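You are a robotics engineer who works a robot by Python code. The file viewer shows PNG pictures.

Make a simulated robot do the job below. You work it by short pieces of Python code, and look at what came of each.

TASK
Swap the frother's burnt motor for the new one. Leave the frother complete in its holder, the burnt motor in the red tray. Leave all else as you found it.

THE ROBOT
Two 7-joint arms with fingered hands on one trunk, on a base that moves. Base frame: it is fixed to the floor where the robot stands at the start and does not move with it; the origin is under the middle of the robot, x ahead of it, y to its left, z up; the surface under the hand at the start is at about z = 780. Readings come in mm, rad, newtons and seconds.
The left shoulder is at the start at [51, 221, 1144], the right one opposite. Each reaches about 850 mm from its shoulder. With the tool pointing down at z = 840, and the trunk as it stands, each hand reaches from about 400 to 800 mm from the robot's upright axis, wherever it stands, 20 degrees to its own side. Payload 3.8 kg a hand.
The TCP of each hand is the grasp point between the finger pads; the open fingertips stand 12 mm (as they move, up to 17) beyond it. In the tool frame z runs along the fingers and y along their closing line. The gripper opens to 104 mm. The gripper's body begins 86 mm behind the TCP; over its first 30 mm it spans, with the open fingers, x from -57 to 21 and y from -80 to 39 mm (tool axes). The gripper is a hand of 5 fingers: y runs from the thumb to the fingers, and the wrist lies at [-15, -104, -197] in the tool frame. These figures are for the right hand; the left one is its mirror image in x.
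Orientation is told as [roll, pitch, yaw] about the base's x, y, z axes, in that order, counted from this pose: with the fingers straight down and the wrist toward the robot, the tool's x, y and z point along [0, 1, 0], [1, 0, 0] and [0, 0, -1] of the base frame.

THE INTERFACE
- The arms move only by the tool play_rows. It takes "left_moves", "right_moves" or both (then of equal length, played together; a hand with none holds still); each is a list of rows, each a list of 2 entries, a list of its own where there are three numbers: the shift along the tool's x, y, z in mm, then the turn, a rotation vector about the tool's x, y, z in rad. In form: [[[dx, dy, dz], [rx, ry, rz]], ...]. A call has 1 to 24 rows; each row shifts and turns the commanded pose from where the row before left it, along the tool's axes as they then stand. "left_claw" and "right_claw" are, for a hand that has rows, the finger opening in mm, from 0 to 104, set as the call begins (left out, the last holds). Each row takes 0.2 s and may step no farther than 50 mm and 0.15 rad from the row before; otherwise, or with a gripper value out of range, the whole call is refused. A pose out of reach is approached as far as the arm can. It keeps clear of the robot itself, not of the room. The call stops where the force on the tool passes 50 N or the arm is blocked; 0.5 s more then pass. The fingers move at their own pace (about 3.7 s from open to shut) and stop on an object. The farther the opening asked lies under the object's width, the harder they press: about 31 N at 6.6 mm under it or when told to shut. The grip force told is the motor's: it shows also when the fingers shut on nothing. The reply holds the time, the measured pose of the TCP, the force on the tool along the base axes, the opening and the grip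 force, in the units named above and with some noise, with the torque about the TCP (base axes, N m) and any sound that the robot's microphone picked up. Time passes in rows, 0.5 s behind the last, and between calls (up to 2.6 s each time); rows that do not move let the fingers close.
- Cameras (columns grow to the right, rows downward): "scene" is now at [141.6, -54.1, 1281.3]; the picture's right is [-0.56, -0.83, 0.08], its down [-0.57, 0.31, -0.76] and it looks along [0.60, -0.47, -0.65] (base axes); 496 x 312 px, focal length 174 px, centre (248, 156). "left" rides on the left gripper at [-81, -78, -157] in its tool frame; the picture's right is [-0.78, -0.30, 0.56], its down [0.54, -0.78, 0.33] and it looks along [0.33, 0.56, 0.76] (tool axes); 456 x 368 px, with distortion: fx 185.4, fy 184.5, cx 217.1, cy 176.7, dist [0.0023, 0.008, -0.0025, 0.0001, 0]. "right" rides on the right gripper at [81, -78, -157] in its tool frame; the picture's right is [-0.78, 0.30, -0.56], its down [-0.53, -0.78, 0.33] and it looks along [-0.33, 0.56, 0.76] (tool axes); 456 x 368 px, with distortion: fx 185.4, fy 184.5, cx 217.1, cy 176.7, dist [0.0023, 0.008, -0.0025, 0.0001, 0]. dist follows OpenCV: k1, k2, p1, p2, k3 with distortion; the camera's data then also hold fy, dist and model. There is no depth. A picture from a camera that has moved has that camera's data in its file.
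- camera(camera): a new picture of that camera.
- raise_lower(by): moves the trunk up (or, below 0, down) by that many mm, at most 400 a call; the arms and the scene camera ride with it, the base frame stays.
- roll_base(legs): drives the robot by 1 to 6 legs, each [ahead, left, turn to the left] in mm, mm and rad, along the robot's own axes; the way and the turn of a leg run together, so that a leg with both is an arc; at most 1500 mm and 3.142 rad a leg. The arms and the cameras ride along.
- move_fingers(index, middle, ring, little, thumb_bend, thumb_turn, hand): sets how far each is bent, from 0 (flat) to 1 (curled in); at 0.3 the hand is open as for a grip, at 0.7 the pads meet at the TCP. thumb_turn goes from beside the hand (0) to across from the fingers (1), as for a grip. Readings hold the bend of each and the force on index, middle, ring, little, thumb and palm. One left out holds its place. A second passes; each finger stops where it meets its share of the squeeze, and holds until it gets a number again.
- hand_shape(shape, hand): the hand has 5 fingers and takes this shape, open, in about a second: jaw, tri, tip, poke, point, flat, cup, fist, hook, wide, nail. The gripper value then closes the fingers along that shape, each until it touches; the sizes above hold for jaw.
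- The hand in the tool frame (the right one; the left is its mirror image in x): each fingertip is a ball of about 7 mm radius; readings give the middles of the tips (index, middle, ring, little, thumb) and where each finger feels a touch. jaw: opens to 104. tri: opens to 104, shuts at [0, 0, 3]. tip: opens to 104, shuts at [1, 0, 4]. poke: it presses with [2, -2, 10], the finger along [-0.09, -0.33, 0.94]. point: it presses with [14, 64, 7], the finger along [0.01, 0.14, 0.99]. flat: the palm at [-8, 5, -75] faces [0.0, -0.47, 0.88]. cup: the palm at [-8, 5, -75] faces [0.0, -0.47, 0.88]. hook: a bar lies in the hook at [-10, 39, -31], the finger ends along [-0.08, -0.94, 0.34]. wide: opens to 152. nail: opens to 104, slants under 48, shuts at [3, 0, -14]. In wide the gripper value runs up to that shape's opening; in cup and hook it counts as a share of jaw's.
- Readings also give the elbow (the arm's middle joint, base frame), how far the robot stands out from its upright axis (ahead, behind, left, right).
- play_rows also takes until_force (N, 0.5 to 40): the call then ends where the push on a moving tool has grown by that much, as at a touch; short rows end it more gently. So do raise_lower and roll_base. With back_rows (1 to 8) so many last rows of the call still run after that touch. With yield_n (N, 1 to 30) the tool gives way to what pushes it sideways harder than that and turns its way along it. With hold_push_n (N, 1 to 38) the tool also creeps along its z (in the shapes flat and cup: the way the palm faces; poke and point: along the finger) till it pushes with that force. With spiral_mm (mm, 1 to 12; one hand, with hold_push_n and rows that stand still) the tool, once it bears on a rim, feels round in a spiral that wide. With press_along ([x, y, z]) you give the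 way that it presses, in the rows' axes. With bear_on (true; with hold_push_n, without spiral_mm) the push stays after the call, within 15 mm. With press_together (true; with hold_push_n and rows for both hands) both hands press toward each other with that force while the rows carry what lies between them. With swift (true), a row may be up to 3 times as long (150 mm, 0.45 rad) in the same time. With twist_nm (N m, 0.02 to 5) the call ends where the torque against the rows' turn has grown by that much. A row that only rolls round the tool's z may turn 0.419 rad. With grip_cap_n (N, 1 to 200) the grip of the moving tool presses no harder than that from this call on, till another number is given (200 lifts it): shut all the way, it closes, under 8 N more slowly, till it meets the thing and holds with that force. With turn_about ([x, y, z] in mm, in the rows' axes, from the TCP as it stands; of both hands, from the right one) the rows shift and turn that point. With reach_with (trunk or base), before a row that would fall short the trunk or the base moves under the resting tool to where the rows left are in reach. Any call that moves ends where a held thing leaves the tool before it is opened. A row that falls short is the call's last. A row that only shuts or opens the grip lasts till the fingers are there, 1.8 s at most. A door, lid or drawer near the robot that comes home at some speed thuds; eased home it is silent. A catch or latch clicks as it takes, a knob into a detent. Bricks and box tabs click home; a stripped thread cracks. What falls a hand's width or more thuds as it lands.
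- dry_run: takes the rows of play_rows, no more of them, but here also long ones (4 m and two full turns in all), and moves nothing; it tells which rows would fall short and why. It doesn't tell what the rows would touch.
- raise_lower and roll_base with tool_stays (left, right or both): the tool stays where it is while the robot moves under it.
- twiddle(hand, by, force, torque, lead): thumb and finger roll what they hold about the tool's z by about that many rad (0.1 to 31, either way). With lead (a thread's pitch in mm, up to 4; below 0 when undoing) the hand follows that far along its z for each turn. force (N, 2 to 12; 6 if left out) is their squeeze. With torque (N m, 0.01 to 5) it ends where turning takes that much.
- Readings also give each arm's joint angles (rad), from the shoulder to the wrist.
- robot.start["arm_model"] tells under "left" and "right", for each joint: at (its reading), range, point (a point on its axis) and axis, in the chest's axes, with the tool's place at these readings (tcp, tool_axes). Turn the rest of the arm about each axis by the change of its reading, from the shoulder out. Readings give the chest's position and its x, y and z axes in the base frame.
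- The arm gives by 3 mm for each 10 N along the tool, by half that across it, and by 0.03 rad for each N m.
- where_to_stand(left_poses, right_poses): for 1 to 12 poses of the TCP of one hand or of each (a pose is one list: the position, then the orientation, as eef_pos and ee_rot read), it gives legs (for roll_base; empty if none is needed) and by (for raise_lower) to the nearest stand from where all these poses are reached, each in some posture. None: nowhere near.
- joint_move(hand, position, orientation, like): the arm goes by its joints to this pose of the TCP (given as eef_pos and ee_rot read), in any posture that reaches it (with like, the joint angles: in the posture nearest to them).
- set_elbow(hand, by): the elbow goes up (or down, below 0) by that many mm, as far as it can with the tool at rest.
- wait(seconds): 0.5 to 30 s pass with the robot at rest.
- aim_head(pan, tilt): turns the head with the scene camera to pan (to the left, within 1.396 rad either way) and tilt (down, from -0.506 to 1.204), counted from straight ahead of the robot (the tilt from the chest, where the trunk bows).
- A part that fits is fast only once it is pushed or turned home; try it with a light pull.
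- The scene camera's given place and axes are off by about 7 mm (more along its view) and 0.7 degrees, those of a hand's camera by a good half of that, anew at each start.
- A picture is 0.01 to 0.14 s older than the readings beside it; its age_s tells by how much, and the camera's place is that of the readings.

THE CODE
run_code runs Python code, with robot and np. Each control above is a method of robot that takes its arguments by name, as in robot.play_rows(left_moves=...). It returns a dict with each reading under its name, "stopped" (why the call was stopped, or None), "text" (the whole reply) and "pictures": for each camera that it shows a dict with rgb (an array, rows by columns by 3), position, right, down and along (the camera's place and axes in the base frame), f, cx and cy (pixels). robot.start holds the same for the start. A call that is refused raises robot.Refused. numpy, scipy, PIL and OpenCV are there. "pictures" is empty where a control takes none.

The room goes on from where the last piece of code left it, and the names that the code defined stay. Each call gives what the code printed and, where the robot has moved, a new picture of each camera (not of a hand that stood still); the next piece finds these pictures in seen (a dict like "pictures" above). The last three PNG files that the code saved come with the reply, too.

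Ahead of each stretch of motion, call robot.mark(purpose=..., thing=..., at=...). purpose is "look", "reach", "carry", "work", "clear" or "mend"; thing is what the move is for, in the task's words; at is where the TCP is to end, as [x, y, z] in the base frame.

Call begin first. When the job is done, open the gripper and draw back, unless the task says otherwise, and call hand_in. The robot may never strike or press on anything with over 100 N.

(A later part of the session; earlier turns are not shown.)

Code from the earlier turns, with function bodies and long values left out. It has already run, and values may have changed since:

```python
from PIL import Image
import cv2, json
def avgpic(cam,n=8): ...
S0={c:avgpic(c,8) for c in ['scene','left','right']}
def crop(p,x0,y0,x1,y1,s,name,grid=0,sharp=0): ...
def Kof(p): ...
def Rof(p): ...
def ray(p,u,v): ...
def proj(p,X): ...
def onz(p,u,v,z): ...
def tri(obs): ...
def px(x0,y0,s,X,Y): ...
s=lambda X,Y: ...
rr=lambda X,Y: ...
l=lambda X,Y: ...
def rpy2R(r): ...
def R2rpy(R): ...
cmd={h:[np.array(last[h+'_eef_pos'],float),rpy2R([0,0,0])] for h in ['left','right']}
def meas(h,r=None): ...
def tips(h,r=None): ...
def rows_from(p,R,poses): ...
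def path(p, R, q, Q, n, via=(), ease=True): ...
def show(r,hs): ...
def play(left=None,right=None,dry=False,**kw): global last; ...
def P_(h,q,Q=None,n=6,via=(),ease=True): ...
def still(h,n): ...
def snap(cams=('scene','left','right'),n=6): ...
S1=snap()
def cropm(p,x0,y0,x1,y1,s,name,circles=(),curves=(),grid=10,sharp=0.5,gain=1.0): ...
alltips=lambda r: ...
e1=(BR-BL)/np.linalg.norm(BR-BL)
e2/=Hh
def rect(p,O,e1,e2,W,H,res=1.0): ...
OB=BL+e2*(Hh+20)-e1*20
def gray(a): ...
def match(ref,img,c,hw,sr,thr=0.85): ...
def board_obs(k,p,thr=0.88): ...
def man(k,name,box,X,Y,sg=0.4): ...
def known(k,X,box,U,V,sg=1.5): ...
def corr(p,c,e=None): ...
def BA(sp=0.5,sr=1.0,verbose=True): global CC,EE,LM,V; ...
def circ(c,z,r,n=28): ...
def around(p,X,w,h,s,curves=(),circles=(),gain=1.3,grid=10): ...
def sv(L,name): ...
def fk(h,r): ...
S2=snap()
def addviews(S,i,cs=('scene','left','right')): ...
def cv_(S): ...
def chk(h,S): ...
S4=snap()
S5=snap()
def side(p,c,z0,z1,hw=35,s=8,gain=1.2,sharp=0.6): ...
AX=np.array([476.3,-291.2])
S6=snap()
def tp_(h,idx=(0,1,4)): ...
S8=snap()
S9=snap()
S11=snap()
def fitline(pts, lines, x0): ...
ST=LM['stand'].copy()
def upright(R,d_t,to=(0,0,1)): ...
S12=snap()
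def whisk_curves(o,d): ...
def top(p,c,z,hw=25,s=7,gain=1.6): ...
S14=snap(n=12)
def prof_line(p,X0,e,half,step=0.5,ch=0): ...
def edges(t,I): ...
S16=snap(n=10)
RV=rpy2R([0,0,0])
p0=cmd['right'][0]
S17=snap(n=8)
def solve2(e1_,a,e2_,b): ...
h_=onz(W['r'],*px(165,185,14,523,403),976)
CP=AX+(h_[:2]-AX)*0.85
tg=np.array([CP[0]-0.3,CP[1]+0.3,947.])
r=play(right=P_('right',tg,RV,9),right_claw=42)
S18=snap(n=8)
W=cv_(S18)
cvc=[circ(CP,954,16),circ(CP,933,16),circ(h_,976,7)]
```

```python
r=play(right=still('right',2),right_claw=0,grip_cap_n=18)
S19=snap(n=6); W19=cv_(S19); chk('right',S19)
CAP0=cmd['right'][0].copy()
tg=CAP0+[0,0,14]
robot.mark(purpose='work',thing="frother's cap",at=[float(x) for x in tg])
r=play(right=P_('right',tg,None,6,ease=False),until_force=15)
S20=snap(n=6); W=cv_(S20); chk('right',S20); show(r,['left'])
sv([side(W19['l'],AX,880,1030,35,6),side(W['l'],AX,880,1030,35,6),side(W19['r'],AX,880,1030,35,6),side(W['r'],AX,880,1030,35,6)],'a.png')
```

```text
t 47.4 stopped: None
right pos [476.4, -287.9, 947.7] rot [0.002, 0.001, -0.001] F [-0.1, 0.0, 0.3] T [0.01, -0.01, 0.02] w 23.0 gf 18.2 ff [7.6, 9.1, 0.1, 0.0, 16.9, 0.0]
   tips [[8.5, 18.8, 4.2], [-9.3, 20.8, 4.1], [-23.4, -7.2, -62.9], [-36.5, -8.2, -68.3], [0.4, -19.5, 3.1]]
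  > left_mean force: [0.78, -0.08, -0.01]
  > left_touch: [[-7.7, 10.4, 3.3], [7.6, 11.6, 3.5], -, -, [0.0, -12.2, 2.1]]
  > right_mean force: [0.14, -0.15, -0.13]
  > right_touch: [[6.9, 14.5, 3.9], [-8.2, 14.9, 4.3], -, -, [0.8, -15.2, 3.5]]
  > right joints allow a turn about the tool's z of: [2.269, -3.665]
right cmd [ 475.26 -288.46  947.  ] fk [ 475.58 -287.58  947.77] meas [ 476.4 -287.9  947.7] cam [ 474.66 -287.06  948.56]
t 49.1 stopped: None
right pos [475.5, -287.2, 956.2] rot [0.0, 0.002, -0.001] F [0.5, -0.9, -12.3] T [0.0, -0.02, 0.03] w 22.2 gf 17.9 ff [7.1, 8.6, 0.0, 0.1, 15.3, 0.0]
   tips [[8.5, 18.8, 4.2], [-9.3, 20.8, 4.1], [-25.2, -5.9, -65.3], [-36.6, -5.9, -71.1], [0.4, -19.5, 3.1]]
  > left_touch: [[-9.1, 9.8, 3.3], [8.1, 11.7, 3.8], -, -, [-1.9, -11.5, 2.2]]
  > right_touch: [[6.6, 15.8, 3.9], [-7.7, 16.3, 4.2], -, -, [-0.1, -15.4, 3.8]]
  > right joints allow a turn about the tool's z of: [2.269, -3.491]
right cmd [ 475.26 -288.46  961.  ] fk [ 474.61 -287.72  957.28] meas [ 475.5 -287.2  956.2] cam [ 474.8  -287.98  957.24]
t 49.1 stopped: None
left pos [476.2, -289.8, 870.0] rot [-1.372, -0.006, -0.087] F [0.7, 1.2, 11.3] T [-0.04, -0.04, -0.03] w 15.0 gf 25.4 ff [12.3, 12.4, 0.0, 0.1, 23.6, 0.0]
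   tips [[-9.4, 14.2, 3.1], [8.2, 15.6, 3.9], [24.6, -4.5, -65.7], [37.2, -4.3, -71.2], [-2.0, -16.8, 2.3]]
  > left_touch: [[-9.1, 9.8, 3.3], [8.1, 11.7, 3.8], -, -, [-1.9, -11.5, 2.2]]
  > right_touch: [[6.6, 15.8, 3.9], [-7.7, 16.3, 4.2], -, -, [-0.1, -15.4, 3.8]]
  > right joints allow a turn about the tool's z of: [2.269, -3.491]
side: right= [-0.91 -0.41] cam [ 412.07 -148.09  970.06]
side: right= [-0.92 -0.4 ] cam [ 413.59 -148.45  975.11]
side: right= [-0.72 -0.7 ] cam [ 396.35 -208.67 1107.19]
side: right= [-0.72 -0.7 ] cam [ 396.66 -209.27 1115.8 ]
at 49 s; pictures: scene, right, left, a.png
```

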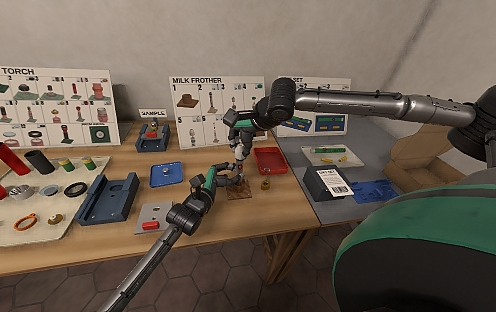

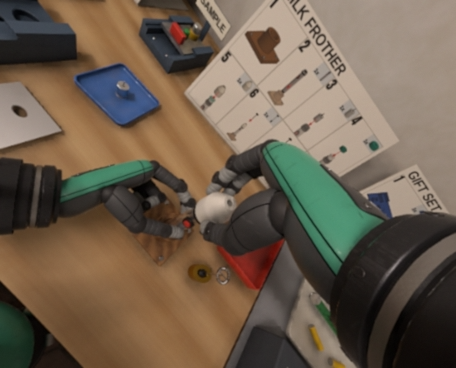

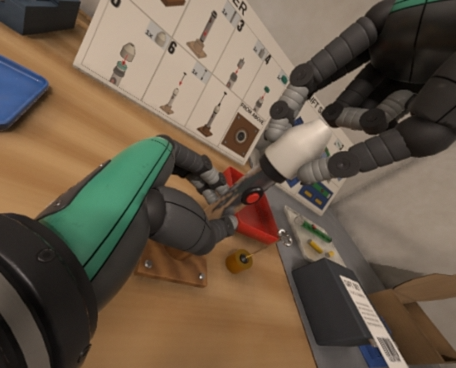

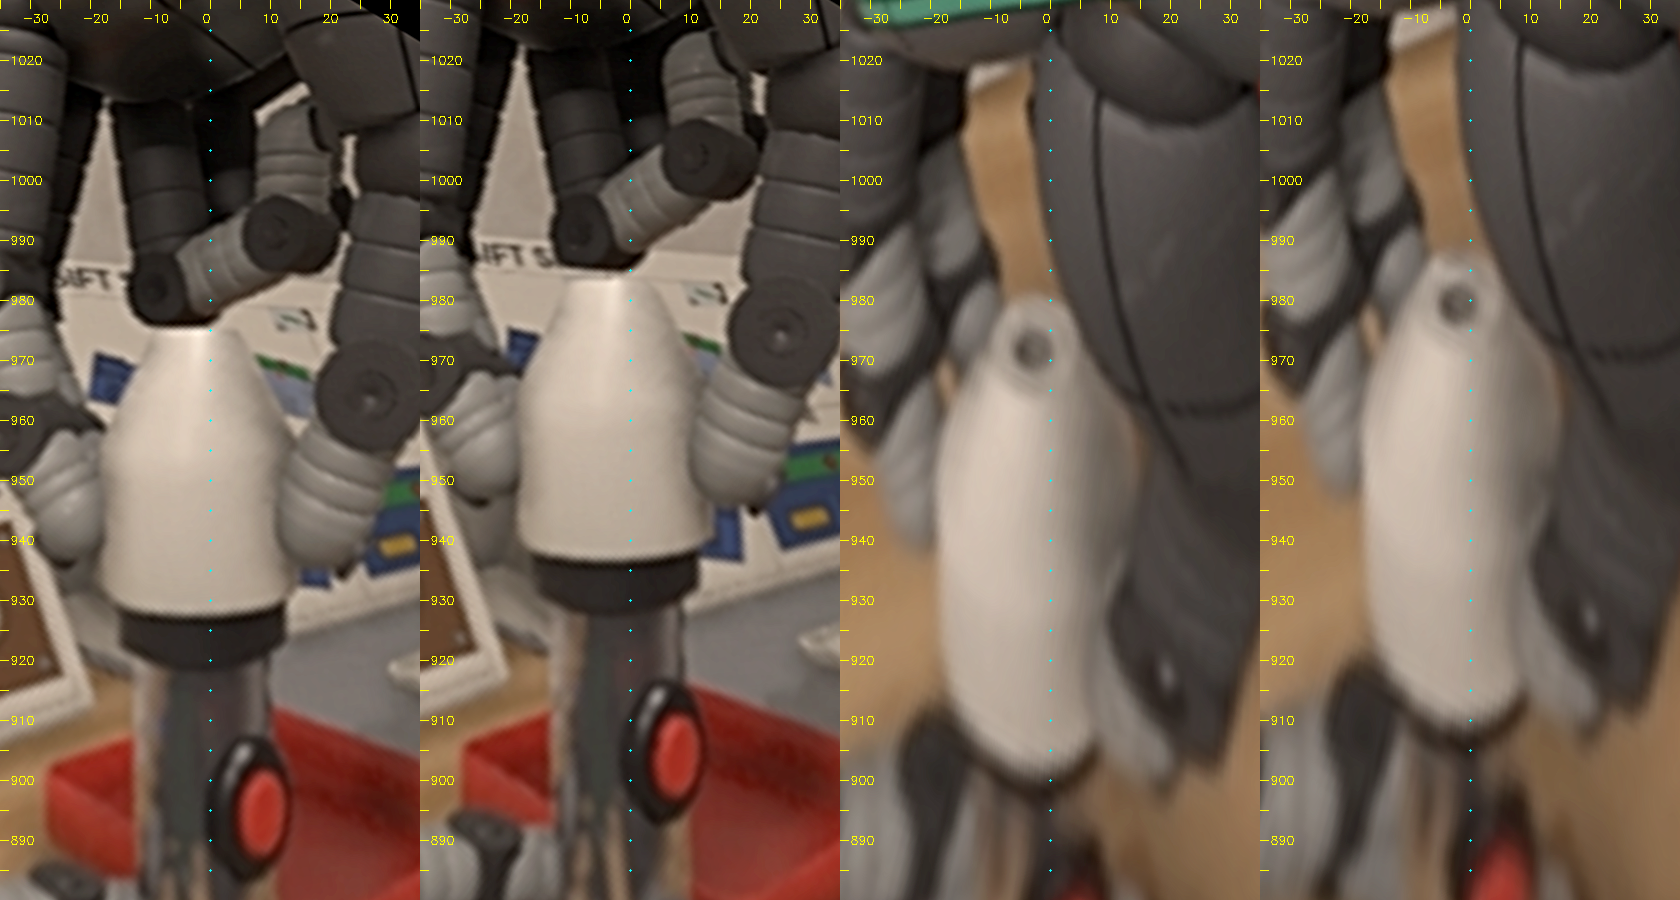

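```python
def shp(a,s=3,k=0.8): return cv2.addWeighted(a,1+k,cv2.GaussianBlur(a,(0,0),s),-k,0)
L=[shp(rect(p,OB+e1*20-e2*170,e1,-e2,120,160,0.25),6) for p in [cv_(S17)['l'],V['l5'],V['r12']]]
sv(L,'a.png')
_=cropm(S6['right'],0,0,170,110,8,'b.png')
_=cropm(S0['scene'],0,60,130,155,10,'c.png')
```

```text
at 49 s; pictures: a.png, b.png, c.png
```

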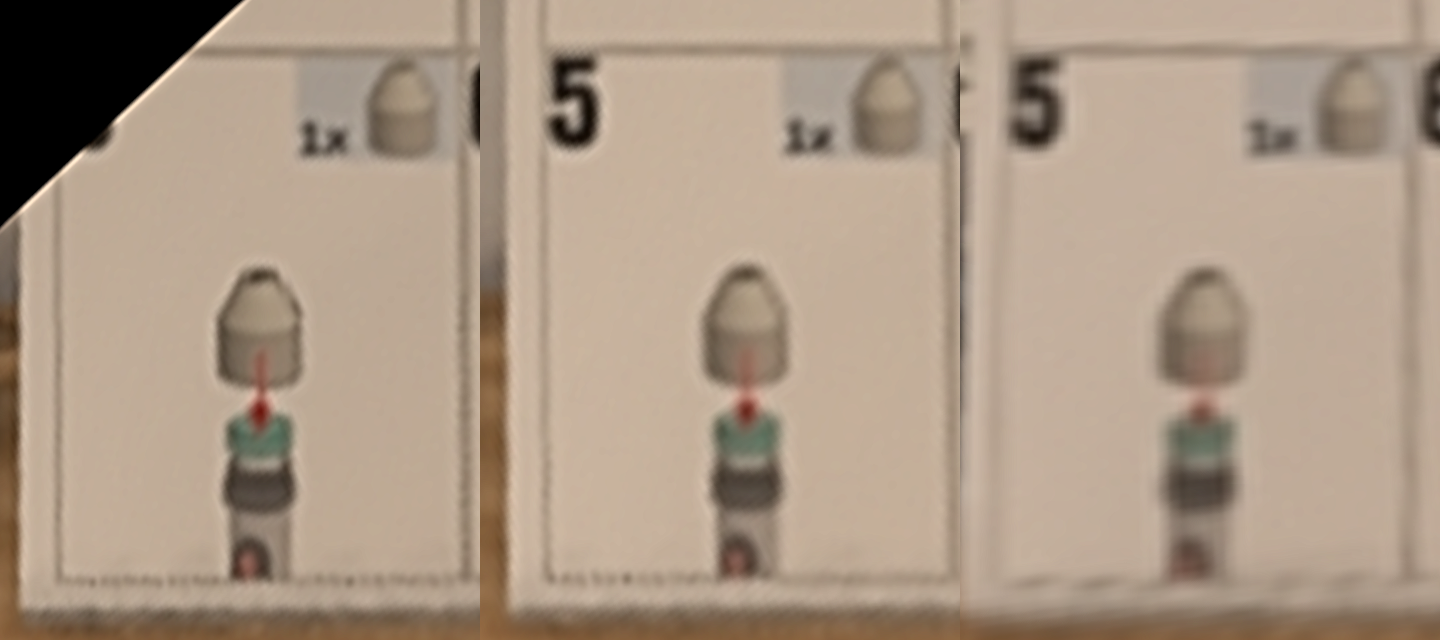

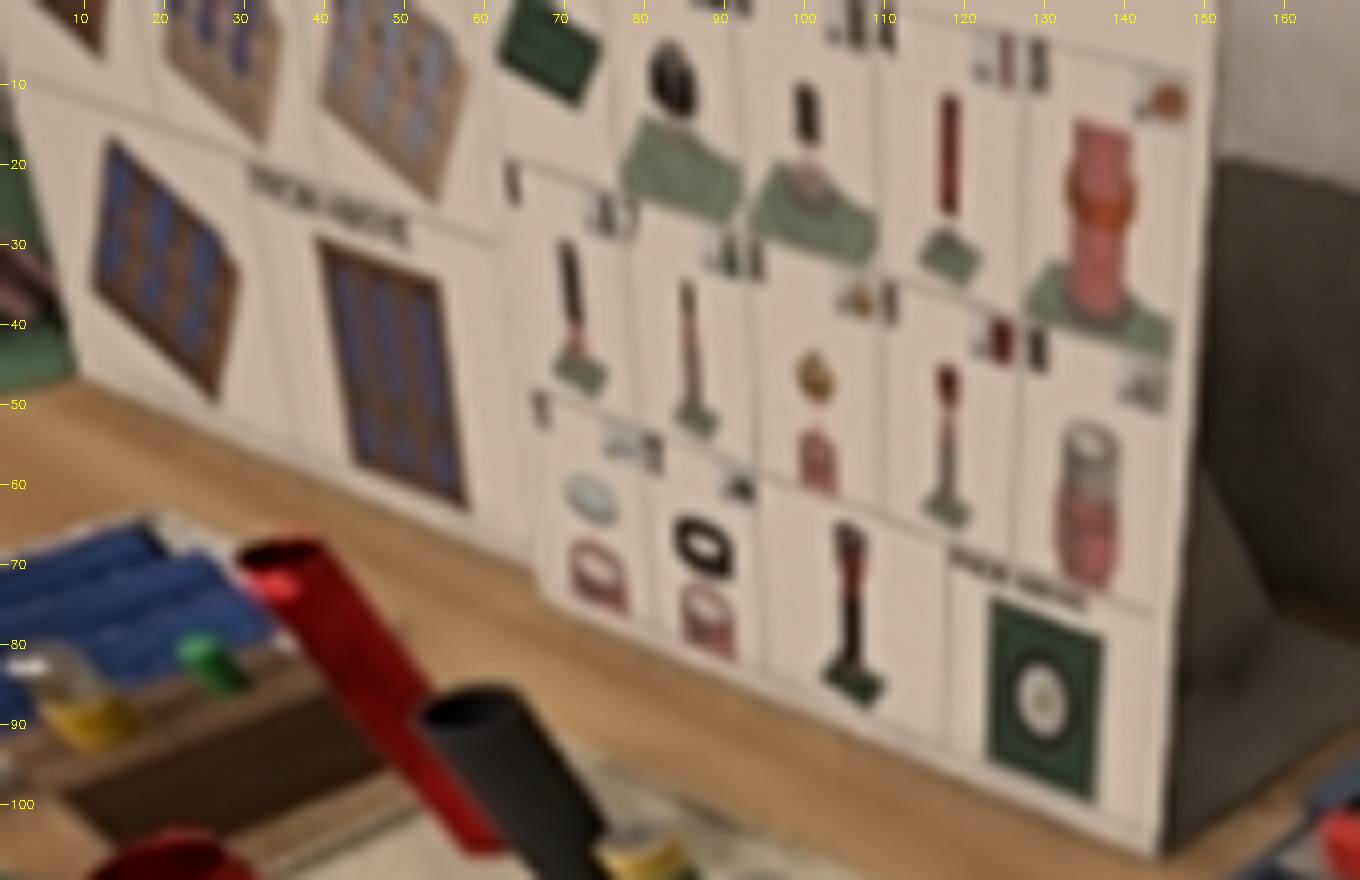

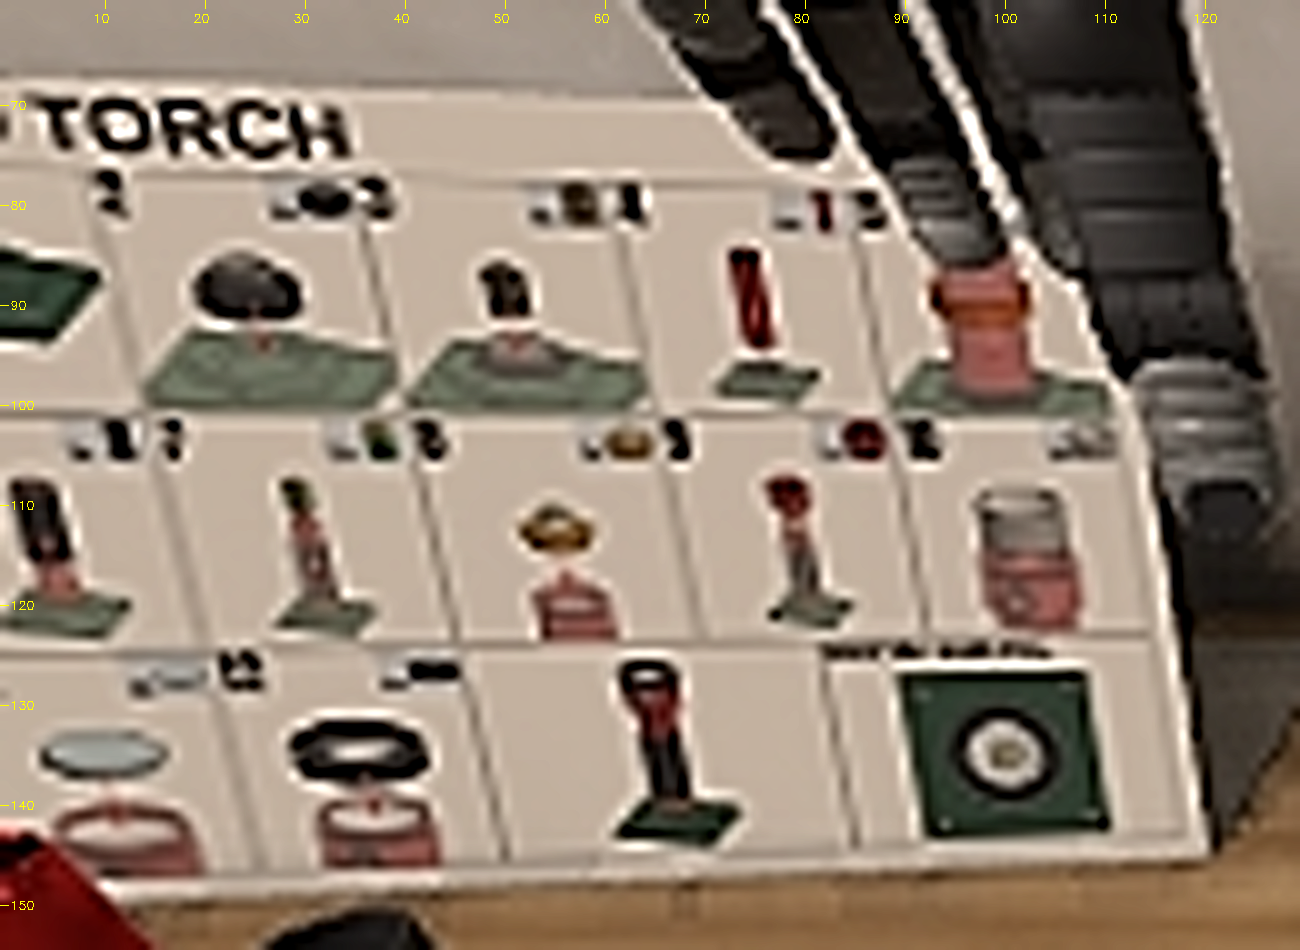

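```python
HL0=cmd['left'][0].copy()
tg=cmd['right'][0]+[0,0,5]
robot.mark(purpose='work',thing="frother's cap",at=[float(x) for x in tg])
r=play(left=P_('left',HL0-[0,0,4],None,5,ease=False),right=P_('right',tg,None,5,ease=False),grip_cap_n=26)
S21=snap(n=6); W20=W; W=cv_(S21); chk('right',S21); chk('left',S21)
sv([side(W20['l'],AX,880,1030,35,6),side(W['l'],AX,880,1030,35,6),side(W20['r'],AX,880,1030,35,6),side(W['r'],AX,880,1030,35,6)],'a.png')
```

```text
t 50.6 stopped: None
left pos [476.9, -289.7, 870.3] rot [-1.38, -0.012, -0.087] F [0.5, 3.0, 17.4] T [0.0, -0.14, -0.06] w 14.9 gf 26.3 ff [12.5, 12.9, 0.0, 0.0, 24.6, 0.1]
   tips [[-9.4, 14.2, 3.1], [8.2, 15.6, 3.9], [24.6, -4.5, -65.7], [37.2, -4.3, -71.2], [-3.2, -15.4, 2.2]]
right pos [475.4, -287.8, 959.8] rot [0.0, 0.001, 0.0] F [0.4, -1.6, -19.9] T [0.0, 0.02, 0.03] w 18.9 gf 26.1 ff [10.9, 11.8, 0.0, 0.0, 22.2, 0.0]
   tips [[8.5, 18.8, 4.2], [-10.2, 18.8, 4.3], [-24.5, -3.3, -66.4], [-36.6, -5.9, -71.1], [0.4, -19.5, 3.1]]
  > left_touch: [[-8.6, 9.6, 3.0], [7.2, 11.3, 4.5], -, -, [-2.3, -10.9, 2.5]]
  > right_touch: [[7.1, 14.6, 3.8], [-8.1, 15.3, 4.3], -, -, [-0.1, -13.9, 2.8]]
  > left joints allow a turn about the tool's z of: [1.222, -1.396]
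  > right joints allow a turn about the tool's z of: [2.269, -3.491]
right cmd [ 475.26 -288.46  966.  ] fk [ 474.58 -287.96  960.5 ] meas [ 475.4 -287.8  959.8] cam [ 476.04 -289.    959.22]
left cmd [ 476.96 -289.4   859.9 ] fk [ 475.78 -289.99  870.34] meas [ 476.9 -289.7  870.3] cam [ 476.35 -287.56  872.24]
side: right= [-0.92 -0.4 ] cam [ 413.59 -148.45  975.11]
side: right= [-0.92 -0.4 ] cam [ 412.6  -146.39  974.94]
side: right= [-0.72 -0.7 ] cam [ 396.66 -209.27 1115.8 ]
side: right= [-0.72 -0.7 ] cam [ 397.65 -210.37 1117.7 ]
at 51 s; pictures: scene, right, a.png
```

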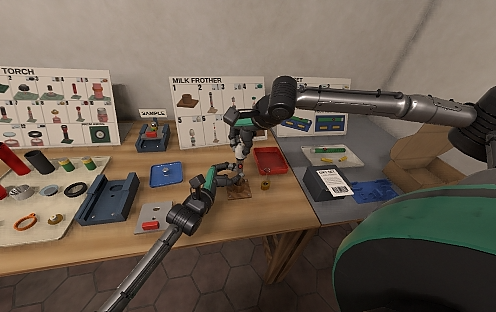

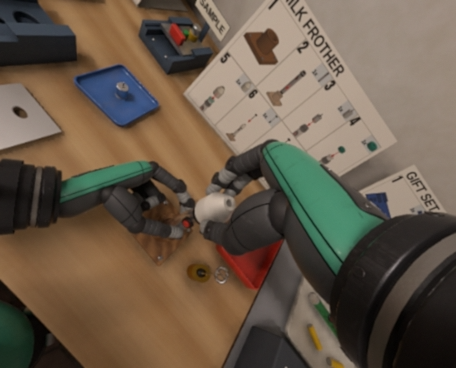

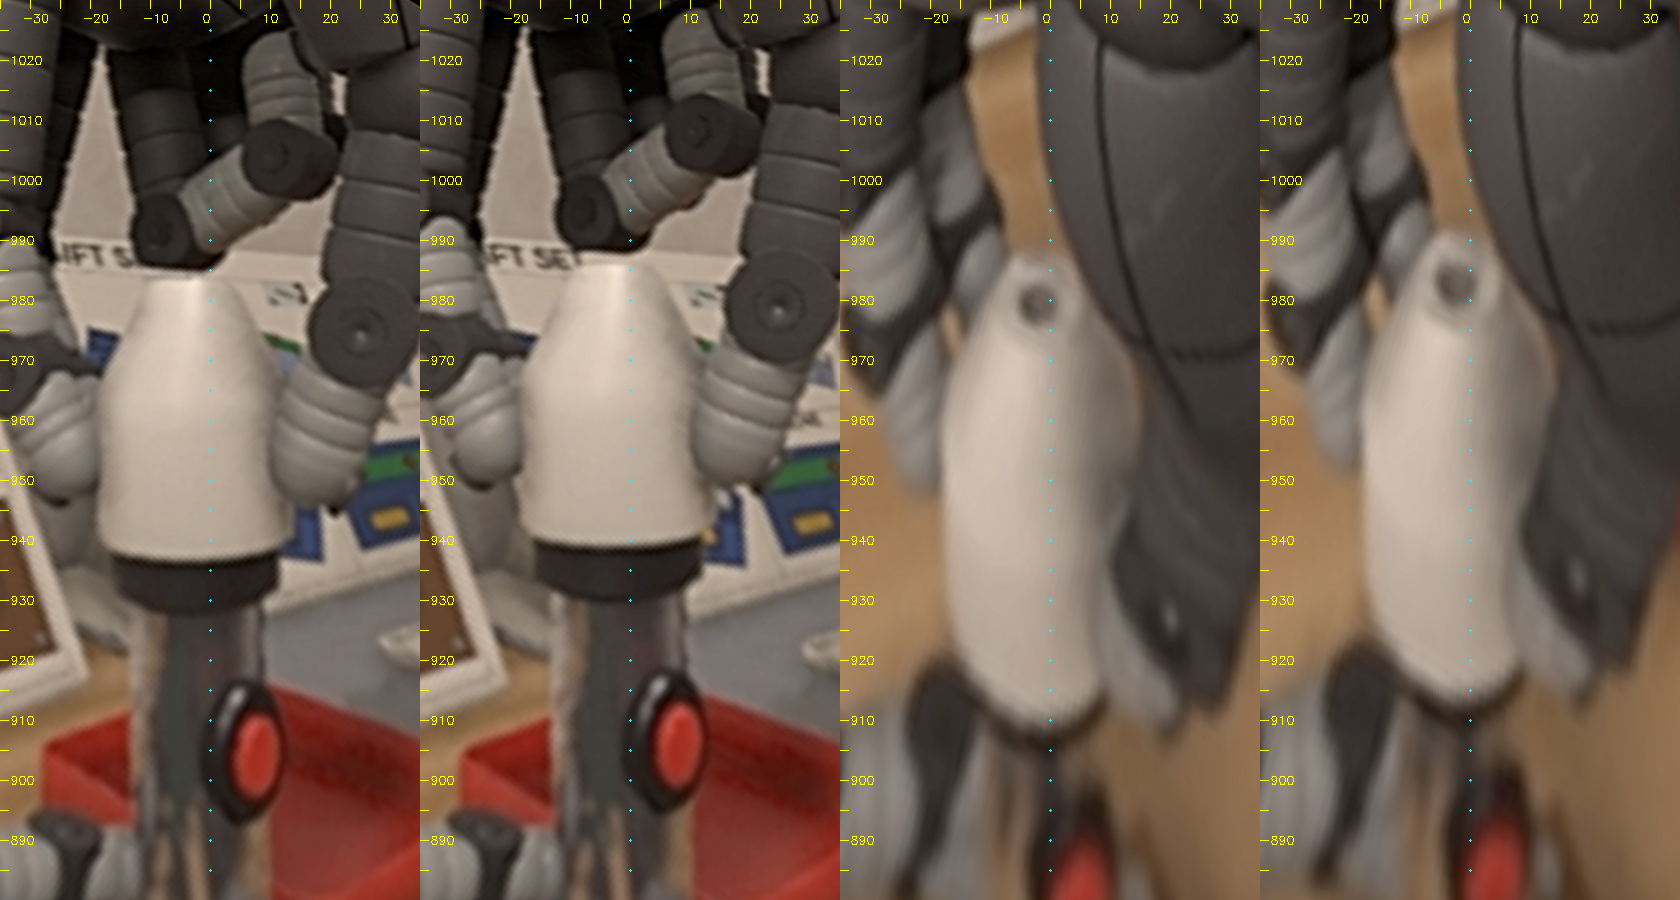

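```python
S21b=snap(('left',),n=4)
tg=cmd['right'][0]+[0,0,7]
robot.mark(purpose='work',thing="frother's cap",at=[float(x) for x in tg])
r=play(right=P_('right',tg,None,5,ease=False))
S22=snap(n=6); W21=cv_(S21b); W=cv_(S22); chk('right',S22); chk('left',S22); show(r,['left'])
sv([side(W21['l'],AX,880,1030,35,6),side(W['l'],AX,880,1030,35,6),side(W['r'],AX,880,1030,35,6)],'a.png')
```

```text
t 52.1 stopped: None
right pos [475.4, -288.4, 968.6] rot [0.002, 0.002, 0.0] F [0.1, 0.5, -15.7] T [0.06, 0.08, 0.07] w 17.9 gf 26.2 ff [9.3, 14.8, 0.1, 0.0, 20.2, 0.0]
   tips [[9.0, 15.1, 4.4], [-11.3, 20.1, 4.3], [-24.5, -3.3, -66.4], [-36.6, -5.9, -71.1], [2.0, -18.0, 3.5]]
  > left_touch: [[-8.9, 10.3, 2.6], [8.4, 11.0, 4.4], -, -, [-4.9, -10.7, 2.0]]
  > right_touch: [[4.6, 12.9, 3.7], [-9.8, 15.8, 5.5], -, -, [0.6, -12.7, 4.8]]
  > right joints allow a turn about the tool's z of: [2.269, -3.491]
right cmd [ 475.26 -288.46  973.  ] fk [ 475.3  -288.89  970.14] meas [ 475.4 -288.4  968.6] cam [ 475.79 -287.39  968.88]
left cmd [ 476.96 -289.4   859.9 ] fk [ 476.14 -291.26  869.02] meas [ 476.9 -291.6  867.1] cam [ 475.57 -290.12  867.27]
t 52.1 stopped: None
left pos [476.9, -291.6, 867.1] rot [-1.373, -0.012, -0.086] F [0.7, 0.6, 13.5] T [0.02, -0.09, -0.1] w 14.8 gf 25.6 ff [12.7, 13.5, 0.0, 0.1, 24.3, 0.0]
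   tips [[-8.3, 14.7, 3.9], [8.2, 15.6, 3.9], [24.6, -4.5, -65.7], [37.2, -4.3, -71.2], [-5.5, -15.9, 2.1]]
  > left_touch: [[-8.9, 10.3, 2.6], [8.4, 11.0, 4.4], -, -, [-4.9, -10.7, 2.0]]
  > right_touch: [[4.6, 12.9, 3.7], [-9.8, 15.8, 5.5], -, -, [0.6, -12.7, 4.8]]
  > right joints allow a turn about the tool's z of: [2.269, -3.491]
side: right= [-0.92 -0.4 ] cam [ 412.6  -146.39  974.94]
side: right= [-0.91 -0.42] cam [ 411.6  -149.76  970.93]
side: right= [-0.72 -0.69] cam [ 397.55 -209.07 1127.59]
at 52 s; pictures: scene, right, a.png
```

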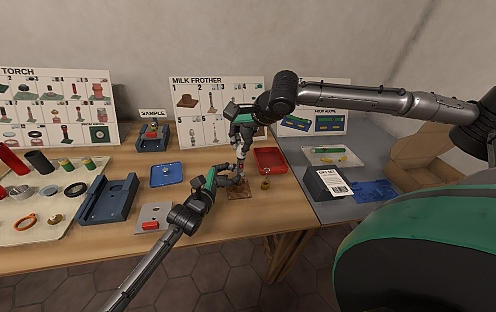

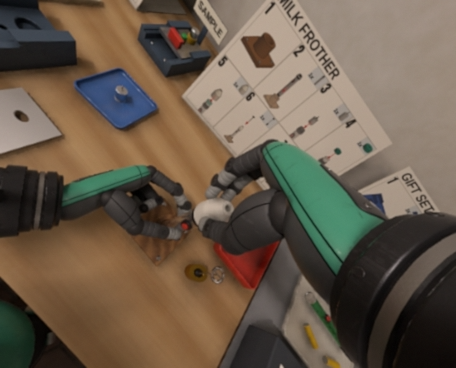

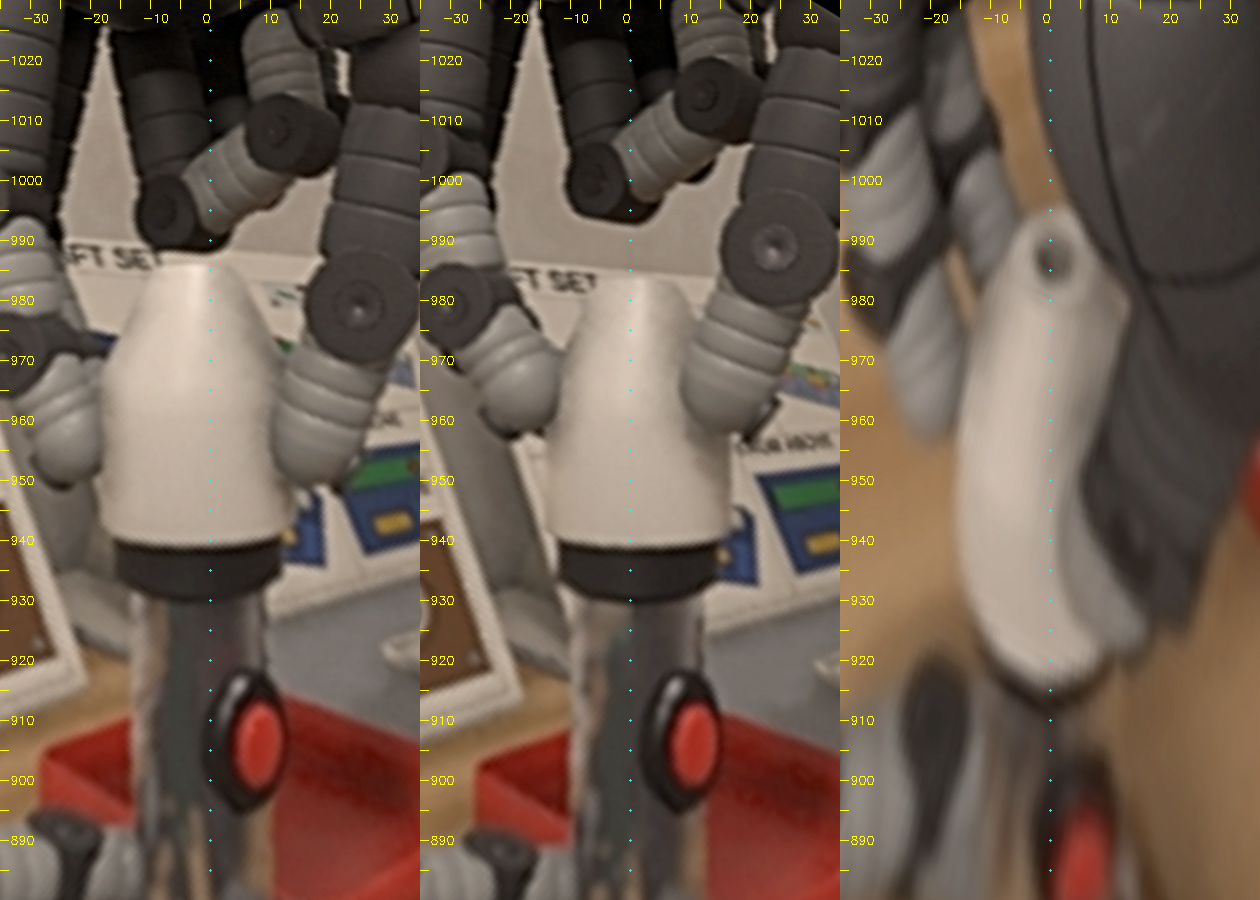

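```python
tg=np.array([475.3,-289.5,945.5])
robot.mark(purpose='mend',thing="frother's cap",at=[float(x) for x in tg])
t1=cmd['right'][0]-[0,0,13]
r=play(right=P_('right',t1,None,4,ease=False))
r=play(right=still('right',2)+P_('right',tg,None,4),right_claw=40)
S23=snap(n=6); W=cv_(S23); chk('right',S23); chk('left',S23); show(r,['left'])
sv([side(W19['l'],AX,840,1030,35,5),side(W['l'],AX,840,1030,35,5),side(W['r'],AX,840,1030,35,5)],'a.png')
sv([around(W['r'],[*CP,950],90,90,8,cvc,tp_('right'))],'b.png')
```

```text
t 53.4 stopped: None
right pos [477.2, -288.5, 959.5] rot [0.002, -0.001, -0.001] F [0.2, 1.9, -2.8] T [0.05, 0.03, 0.0] w 17.5 gf 25.9 ff [11.0, 17.4, 0.0, 0.0, 23.6, 0.1]
   tips [[9.0, 15.1, 4.4], [-9.8, 21.2, 4.7], [-24.5, -3.3, -66.4], [-36.6, -5.9, -71.1], [2.2, -17.0, 3.0]]
  > left_touch: [[-7.4, 11.0, 2.5], [7.6, 11.0, 3.7], -, -, [-4.2, -10.8, 2.3]]
  > right_touch: [[5.1, 12.7, 4.9], [-8.5, 17.6, 4.6], -, -, [0.5, -13.3, 2.9]]
  > right joints allow a turn about the tool's z of: [2.269, -3.491]
t 55.8 stopped: None
right pos [475.0, -288.3, 945.7] rot [0.002, 0.001, -0.001] F [0.1, 0.5, 0.9] T [-0.03, -0.02, 0.0] w 40.3 gf 0.1 ff [0.1, 0.1, 0.1, 0.1, 0.1, 0.0]
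   tips [[9.7, 26.1, 4.3], [-9.4, 28.0, 4.0], [-25.8, -7.1, -55.6], [-36.0, -8.2, -62.6], [0.2, -28.2, 2.8]]
  > left_touch: [[-8.3, 11.5, 3.5], [8.4, 10.8, 3.9], -, -, [-4.1, -10.8, 1.9]]
  > right joints allow a turn about the tool's z of: [2.269, -3.665]
right cmd [ 475.3 -289.5  945.5] fk [ 475.26 -288.75  947.22] meas [ 475.  -288.3  945.7] cam [ 476.16 -287.06  945.66]
left cmd [ 476.96 -289.4   859.9 ] fk [ 475.63 -289.84  860.1 ] meas [ 476.8 -290.   859.8] cam [ 476.34 -287.73  860.73]
t 55.8 stopped: None
left pos [476.8, -290.0, 859.8] rot [-1.362, -0.004, -0.083] F [0.4, -0.1, 1.0] T [0.03, -0.04, -0.02] w 14.8 gf 25.5 ff [12.3, 13.6, 0.0, 0.1, 24.5, 0.1]
   tips [[-7.8, 15.3, 4.1], [8.2, 15.6, 3.9], [24.6, -4.5, -65.7], [37.2, -4.3, -71.2], [-4.4, -16.5, 2.2]]
  > left_touch: [[-8.3, 11.5, 3.5], [8.4, 10.8, 3.9], -, -, [-4.1, -10.8, 1.9]]
  > right joints allow a turn about the tool's z of: [2.269, -3.665]
side: right= [-0.91 -0.41] cam [ 412.07 -148.09  970.06]
side: right= [-0.91 -0.41] cam [ 412.67 -148.8   966.46]
side: right= [-0.72 -0.69] cam [ 397.85 -208.67 1104.29]
box (172, 164, 8)
at 56 s; pictures: scene, right, left, a.png, b.png
```

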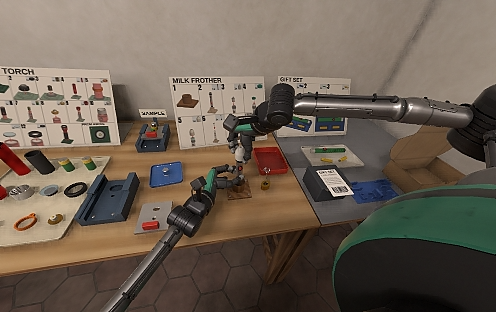

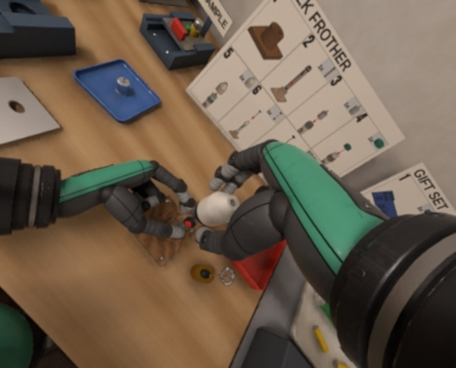

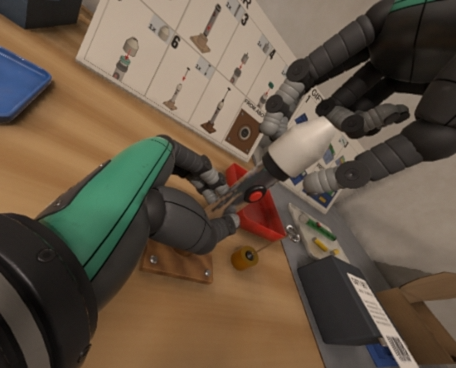

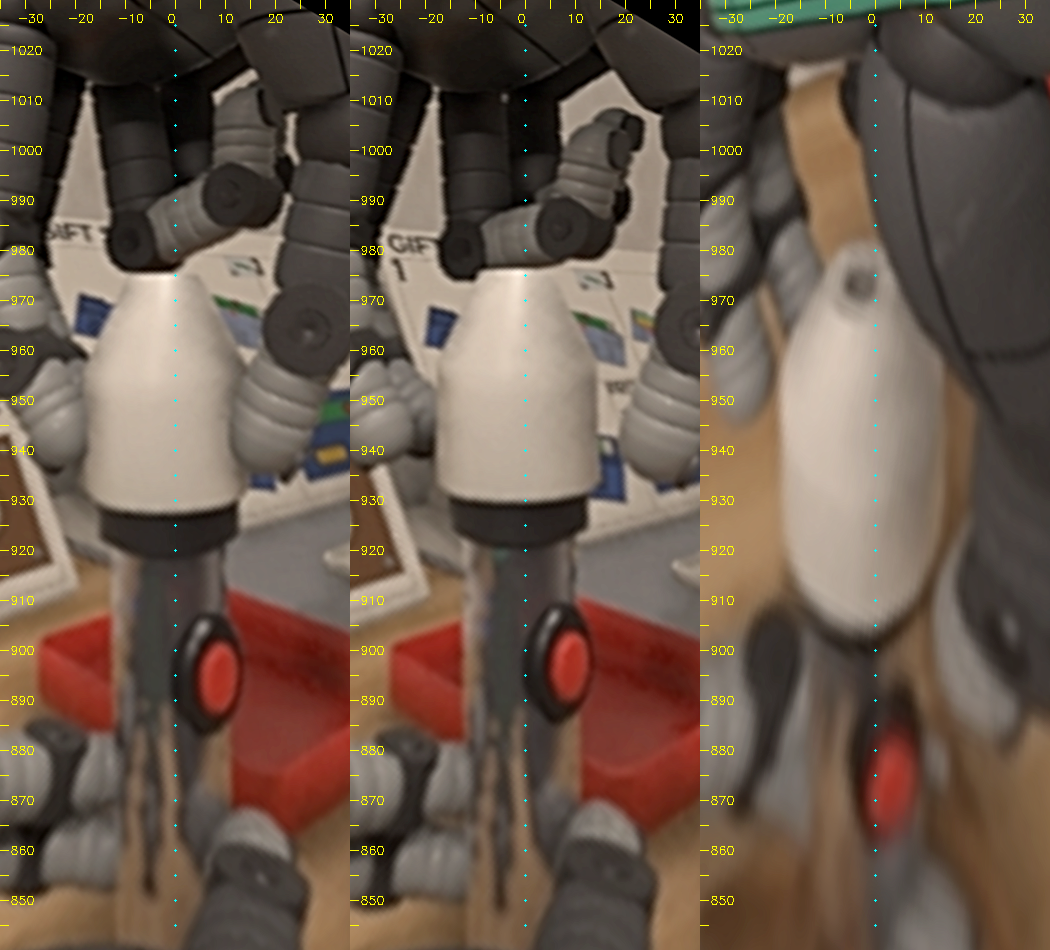

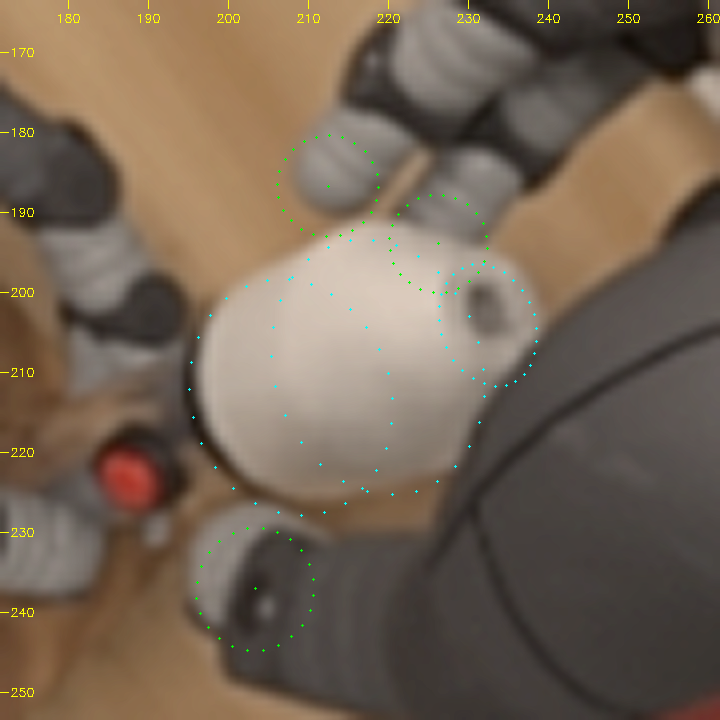

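```python
cmd['right'][0]=np.array([475.3,-289.5,945.5])
tg=cmd['right'][0]+[0.3,1.0,0]
robot.mark(purpose='work',thing="frother's cap",at=[float(x) for x in tg])
r=play(right=[(tg,RV)]*2,right_claw=0,grip_cap_n=24)
r=play(right=still('right',1))
S24a=snap(n=4)
r=play(right=P_('right',tg,rpy2R([0,0,0.6]),6,ease=False),twist_nm=0.3)
S24=snap(n=6); W23=cv_(S24a); W=cv_(S24); chk('right',S24); chk('left',S24); show(r,['left'])
sv([side(W23['l'],AX,840,1030,35,5),side(W['l'],AX,840,1030,35,5),side(W['r'],AX,840,1030,35,5)],'a.png')
```

```text
t 56.7 stopped: None
right pos [475.1, -288.5, 946.0] rot [0.002, 0.001, -0.001] F [0.8, 0.9, 0.2] T [-0.03, 0.01, 0.01] w 23.9 gf 15.8 ff [1.6, 0.9, 0.0, 0.0, 1.7, 0.0]
   tips [[9.4, 19.0, 3.3], [-7.9, 22.0, 3.3], [-25.8, -7.1, -55.6], [-36.0, -8.2, -62.6], [-0.1, -21.8, 3.1]]
  > left_touch: [[-8.4, 9.5, 2.8], [7.0, 10.5, 4.2], -, -, [-4.0, -11.3, 2.3]]
  > right_touch: [[6.2, 14.3, 3.9], [-7.6, 16.0, 4.1], -, -, [-0.9, -14.9, 3.9]]
  > right joints allow a turn about the tool's z of: [2.269, -3.665]
t 57.4 stopped: None
right pos [475.1, -288.4, 945.3] rot [0.0, 0.001, -0.001] F [-0.6, 0.6, -0.1] T [-0.02, 0.01, 0.0] w 25.3 gf 16.4 ff [6.4, 8.0, 0.0, 0.1, 13.7, 0.0]
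   tips [[7.8, 18.9, 4.0], [-8.9, 21.2, 4.5], [-24.8, -7.2, -61.0], [-36.3, -8.4, -66.3], [0.3, -20.1, 2.9]]
  > left_mean force: [1.33, -0.48, 1.53]
  > left_touch: [[-7.6, 11.1, 2.9], [8.0, 11.4, 4.3], -, -, [-3.4, -11.1, 1.8]]
  > right_mean force: [0.33, 0.35, -0.05]
  > right_touch: [[6.3, 14.8, 3.4], [-7.6, 15.6, 3.8], -, -, [-0.4, -13.2, 4.1]]
  > right joints allow a turn about the tool's z of: [2.269, -3.665]
t 59.5 stopped: None
right pos [477.6, -287.2, 946.9] rot [0.001, 0.002, 0.594] F [1.0, 0.8, 0.0] T [-0.03, -0.01, -0.24] w 22.8 gf 24.0 ff [11.1, 13.4, 0.0, 0.0, 23.9, 0.1]
   tips [[8.1, 19.4, 3.8], [-9.7, 19.5, 3.2], [-25.2, -4.2, -66.7], [-36.9, -6.0, -71.3], [4.1, -17.9, 1.9]]
  > left_touch: [[-7.8, 9.6, 3.1], [9.3, 9.5, 2.6], -, -, [-5.5, -12.1, 2.4]]
  > right_touch: [[6.2, 15.9, 3.7], [-7.1, 14.5, 3.5], -, -, [3.8, -13.9, 3.2]]
  > right joints allow a turn about the tool's z of: [2.967, -2.967]
right cmd [ 475.6 -288.5  945.5] fk [ 476.22 -288.27  946.71] meas [ 477.6 -287.2  946.9] cam [ 477.33 -288.22  945.96]
left cmd [ 476.96 -289.4   859.9 ] fk [ 477.69 -289.61  859.71] meas [ 478.  -289.6  858.6] cam [ 478.47 -288.46  860.51]
t 59.5 stopped: None
left pos [478.0, -289.6, 858.6] rot [-1.36, -0.006, -0.076] F [4.3, -1.7, 3.2] T [0.09, -0.21, 0.21] w 14.7 gf 25.8 ff [11.7, 14.0, 0.0, 0.0, 23.6, 0.1]
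   tips [[-7.4, 13.2, 4.5], [9.8, 14.3, 3.6], [24.6, -4.5, -65.7], [37.2, -4.3, -71.2], [-5.3, -16.8, 3.2]]
  > left_touch: [[-7.8, 9.6, 3.1], [9.3, 9.5, 2.6], -, -, [-5.5, -12.1, 2.4]]
  > right_touch: [[6.2, 15.9, 3.7], [-7.1, 14.5, 3.5], -, -, [3.8, -13.9, 3.2]]
  > right joints allow a turn about the tool's z of: [2.967, -2.967]
side: right= [-0.91 -0.41] cam [ 412.77 -149.    966.36]
side: right= [-0.91 -0.41] cam [ 413.62 -150.16  966.36]
side: right= [-0.22 -0.98] cam [ 368.57 -266.96 1104.6 ]
at 59 s; pictures: scene, right, a.png
```

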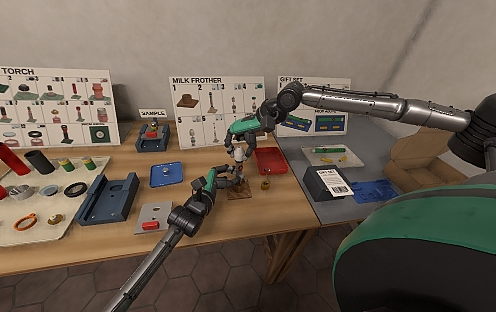

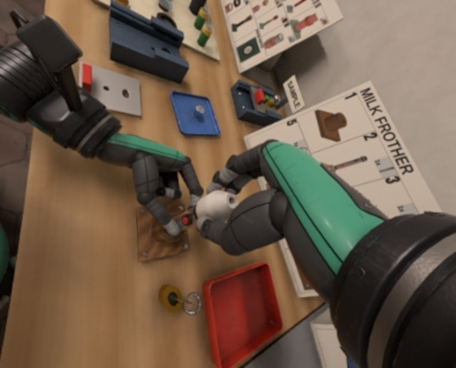

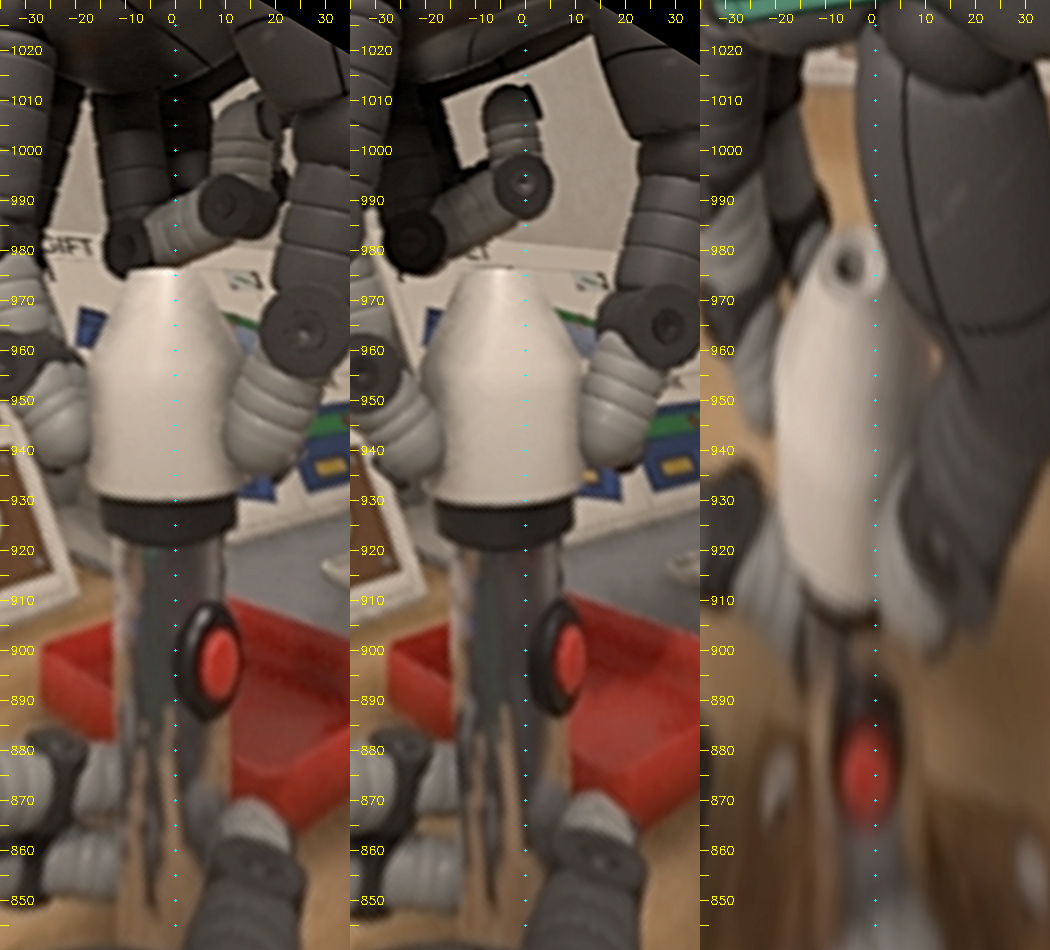

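```python
allS=[S0,S1,S2,S4,S5,S6,S8,S9,S11,S12,S14,S17,S18,S20,S21,S22,S23,S24]
pics=[cv_(S)[c] for S in allS for c in 'lr']
import scipy.sparse as sp, scipy.sparse.linalg as spl
def superres(cx,cy,w,h,res=0.5,lam=0.02):
    O=OB+e1*(cx-w/2)-e2*(cy-h/2); nrm=np.cross(e1,e2)
    ref=cv2.GaussianBlur(cv2.cvtColor(rect(V['r11'],O,e1,-e2,w,h,res),cv2.COLOR_RGB2GRAY).astype(np.float32),(0,0),1)
    Hn,Wn=ref.shape; rows=[];bs_=[];used=0; seenpos=[]
    for p in pics:
        if any(np.linalg.norm(p['position']-q)<1.0 for q in seenpos): continue
        a=rect(p,O,e1,-e2,w,h,res); g=cv2.cvtColor(a,cv2.COLOR_RGB2GRAY).astype(np.float32)
        if (g==0).mean()>0.01: continue
        M=np.eye(2,3,dtype=np.float32)
        try: cc,M=cv2.findTransformECC(ref,cv2.GaussianBlur(g,(0,0),1.5),M,cv2.MOTION_TRANSLATION,(3,100,1e-6),None,5)
        except Exception: continue
        if cc<0.95: continue
        seenpos.append(p['position']); used+=1
        cs=proj(p,[O,O+e1*w,O-e2*h,O+e1*w-e2*h]); A=np.mean(p['all'],0); gain=200/np.median(a.reshape(-1,3),0)
        uu,vv=np.meshgrid(np.arange(Wn)+M[0,2],np.arange(Hn)+M[1,2]); uv=proj(p,O+uu.reshape(-1,1)*res*e1-vv.reshape(-1,1)*res*e2)
        I=[];J=[];Wt=[]
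        for du in range(-2,3):
            for dv in range(-2,3):
                q=np.round(uv)+[du,dv]; wt=np.exp(-((q-uv)**2).sum(1)/(2*0.62**2)); ok=(wt>0.01)&(q[:,0]>=0)&(q[:,0]<456)&(q[:,1]>=0)&(q[:,1]<368)
                I.append((q[ok,1]*456+q[ok,0]).astype(int));J.append(np.nonzero(ok)[0]);Wt.append(wt[ok])
        B=sp.csr_matrix((np.concatenate(Wt),(np.concatenate(I),np.concatenate(J))),shape=(456*368,Wn*Hn)); sm=np.array(B.sum(1)).ravel(); k=np.nonzero(sm>0.6*sm.max())[0]
        rows.append(sp.diags(1/sm[k])@B[k]); bs_.append(A.reshape(-1,3)[k]*gain)
    B=sp.vstack(rows); b=np.vstack(bs_)
    D=lambda n: sp.diags([-1,1],[0,1],shape=(n-1,n))
    G=sp.vstack([sp.kron(sp.eye(Hn),D(Wn)),sp.kron(D(Hn),sp.eye(Wn))])
    N=spl.LinearOperator((Wn*Hn,)*2,lambda x:B.T@(B@x)+lam*(G.T@(G@x)))
    out=np.stack([spl.cg(N,B.T@b[:,c],maxiter=300)[0] for c in range(3)],1).reshape(Hn,Wn,3)
    print('used',used); return cv2.resize(np.clip(out,0,255).astype(np.uint8),None,fx=4,fy=4,interpolation=cv2.INTER_CUBIC)
Image.fromarray(rect(V['r11'],OB,e1,-e2,470,350)).save('b.png')
L=[]
for c in [(88,258),(188,115),(288,130),(388,130)]:
    try: L.append(superres(*c,50,100,lam=0.004))
    except Exception as e: print(e)
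sv(L,'a.png')
# cap vs collar in the left pictures
L=[side(cv_(S)['l'],AX,z-5,z+85,20,7) for S,z in [(S17,905),(S19,905),(S20,914),(S21,916),(S22,915),(S23,906),(S24,906)]]
sv(L,'c.png')
```

```text
used 1
used 17
used 23
used 17
side: right= [-0.91 -0.41] cam [ 411.97 -148.08  969.85]
side: right= [-0.91 -0.41] cam [ 412.07 -148.09  970.06]
side: right= [-0.92 -0.4 ] cam [ 413.59 -148.45  975.11]
side: right= [-0.92 -0.4 ] cam [ 412.6  -146.39  974.94]
side: right= [-0.91 -0.42] cam [ 411.6  -149.76  970.93]
side: right= [-0.91 -0.41] cam [ 412.67 -148.8   966.46]
side: right= [-0.91 -0.41] cam [ 413.62 -150.16  966.36]
at 59 s; pictures: b.png, a.png, c.png
```

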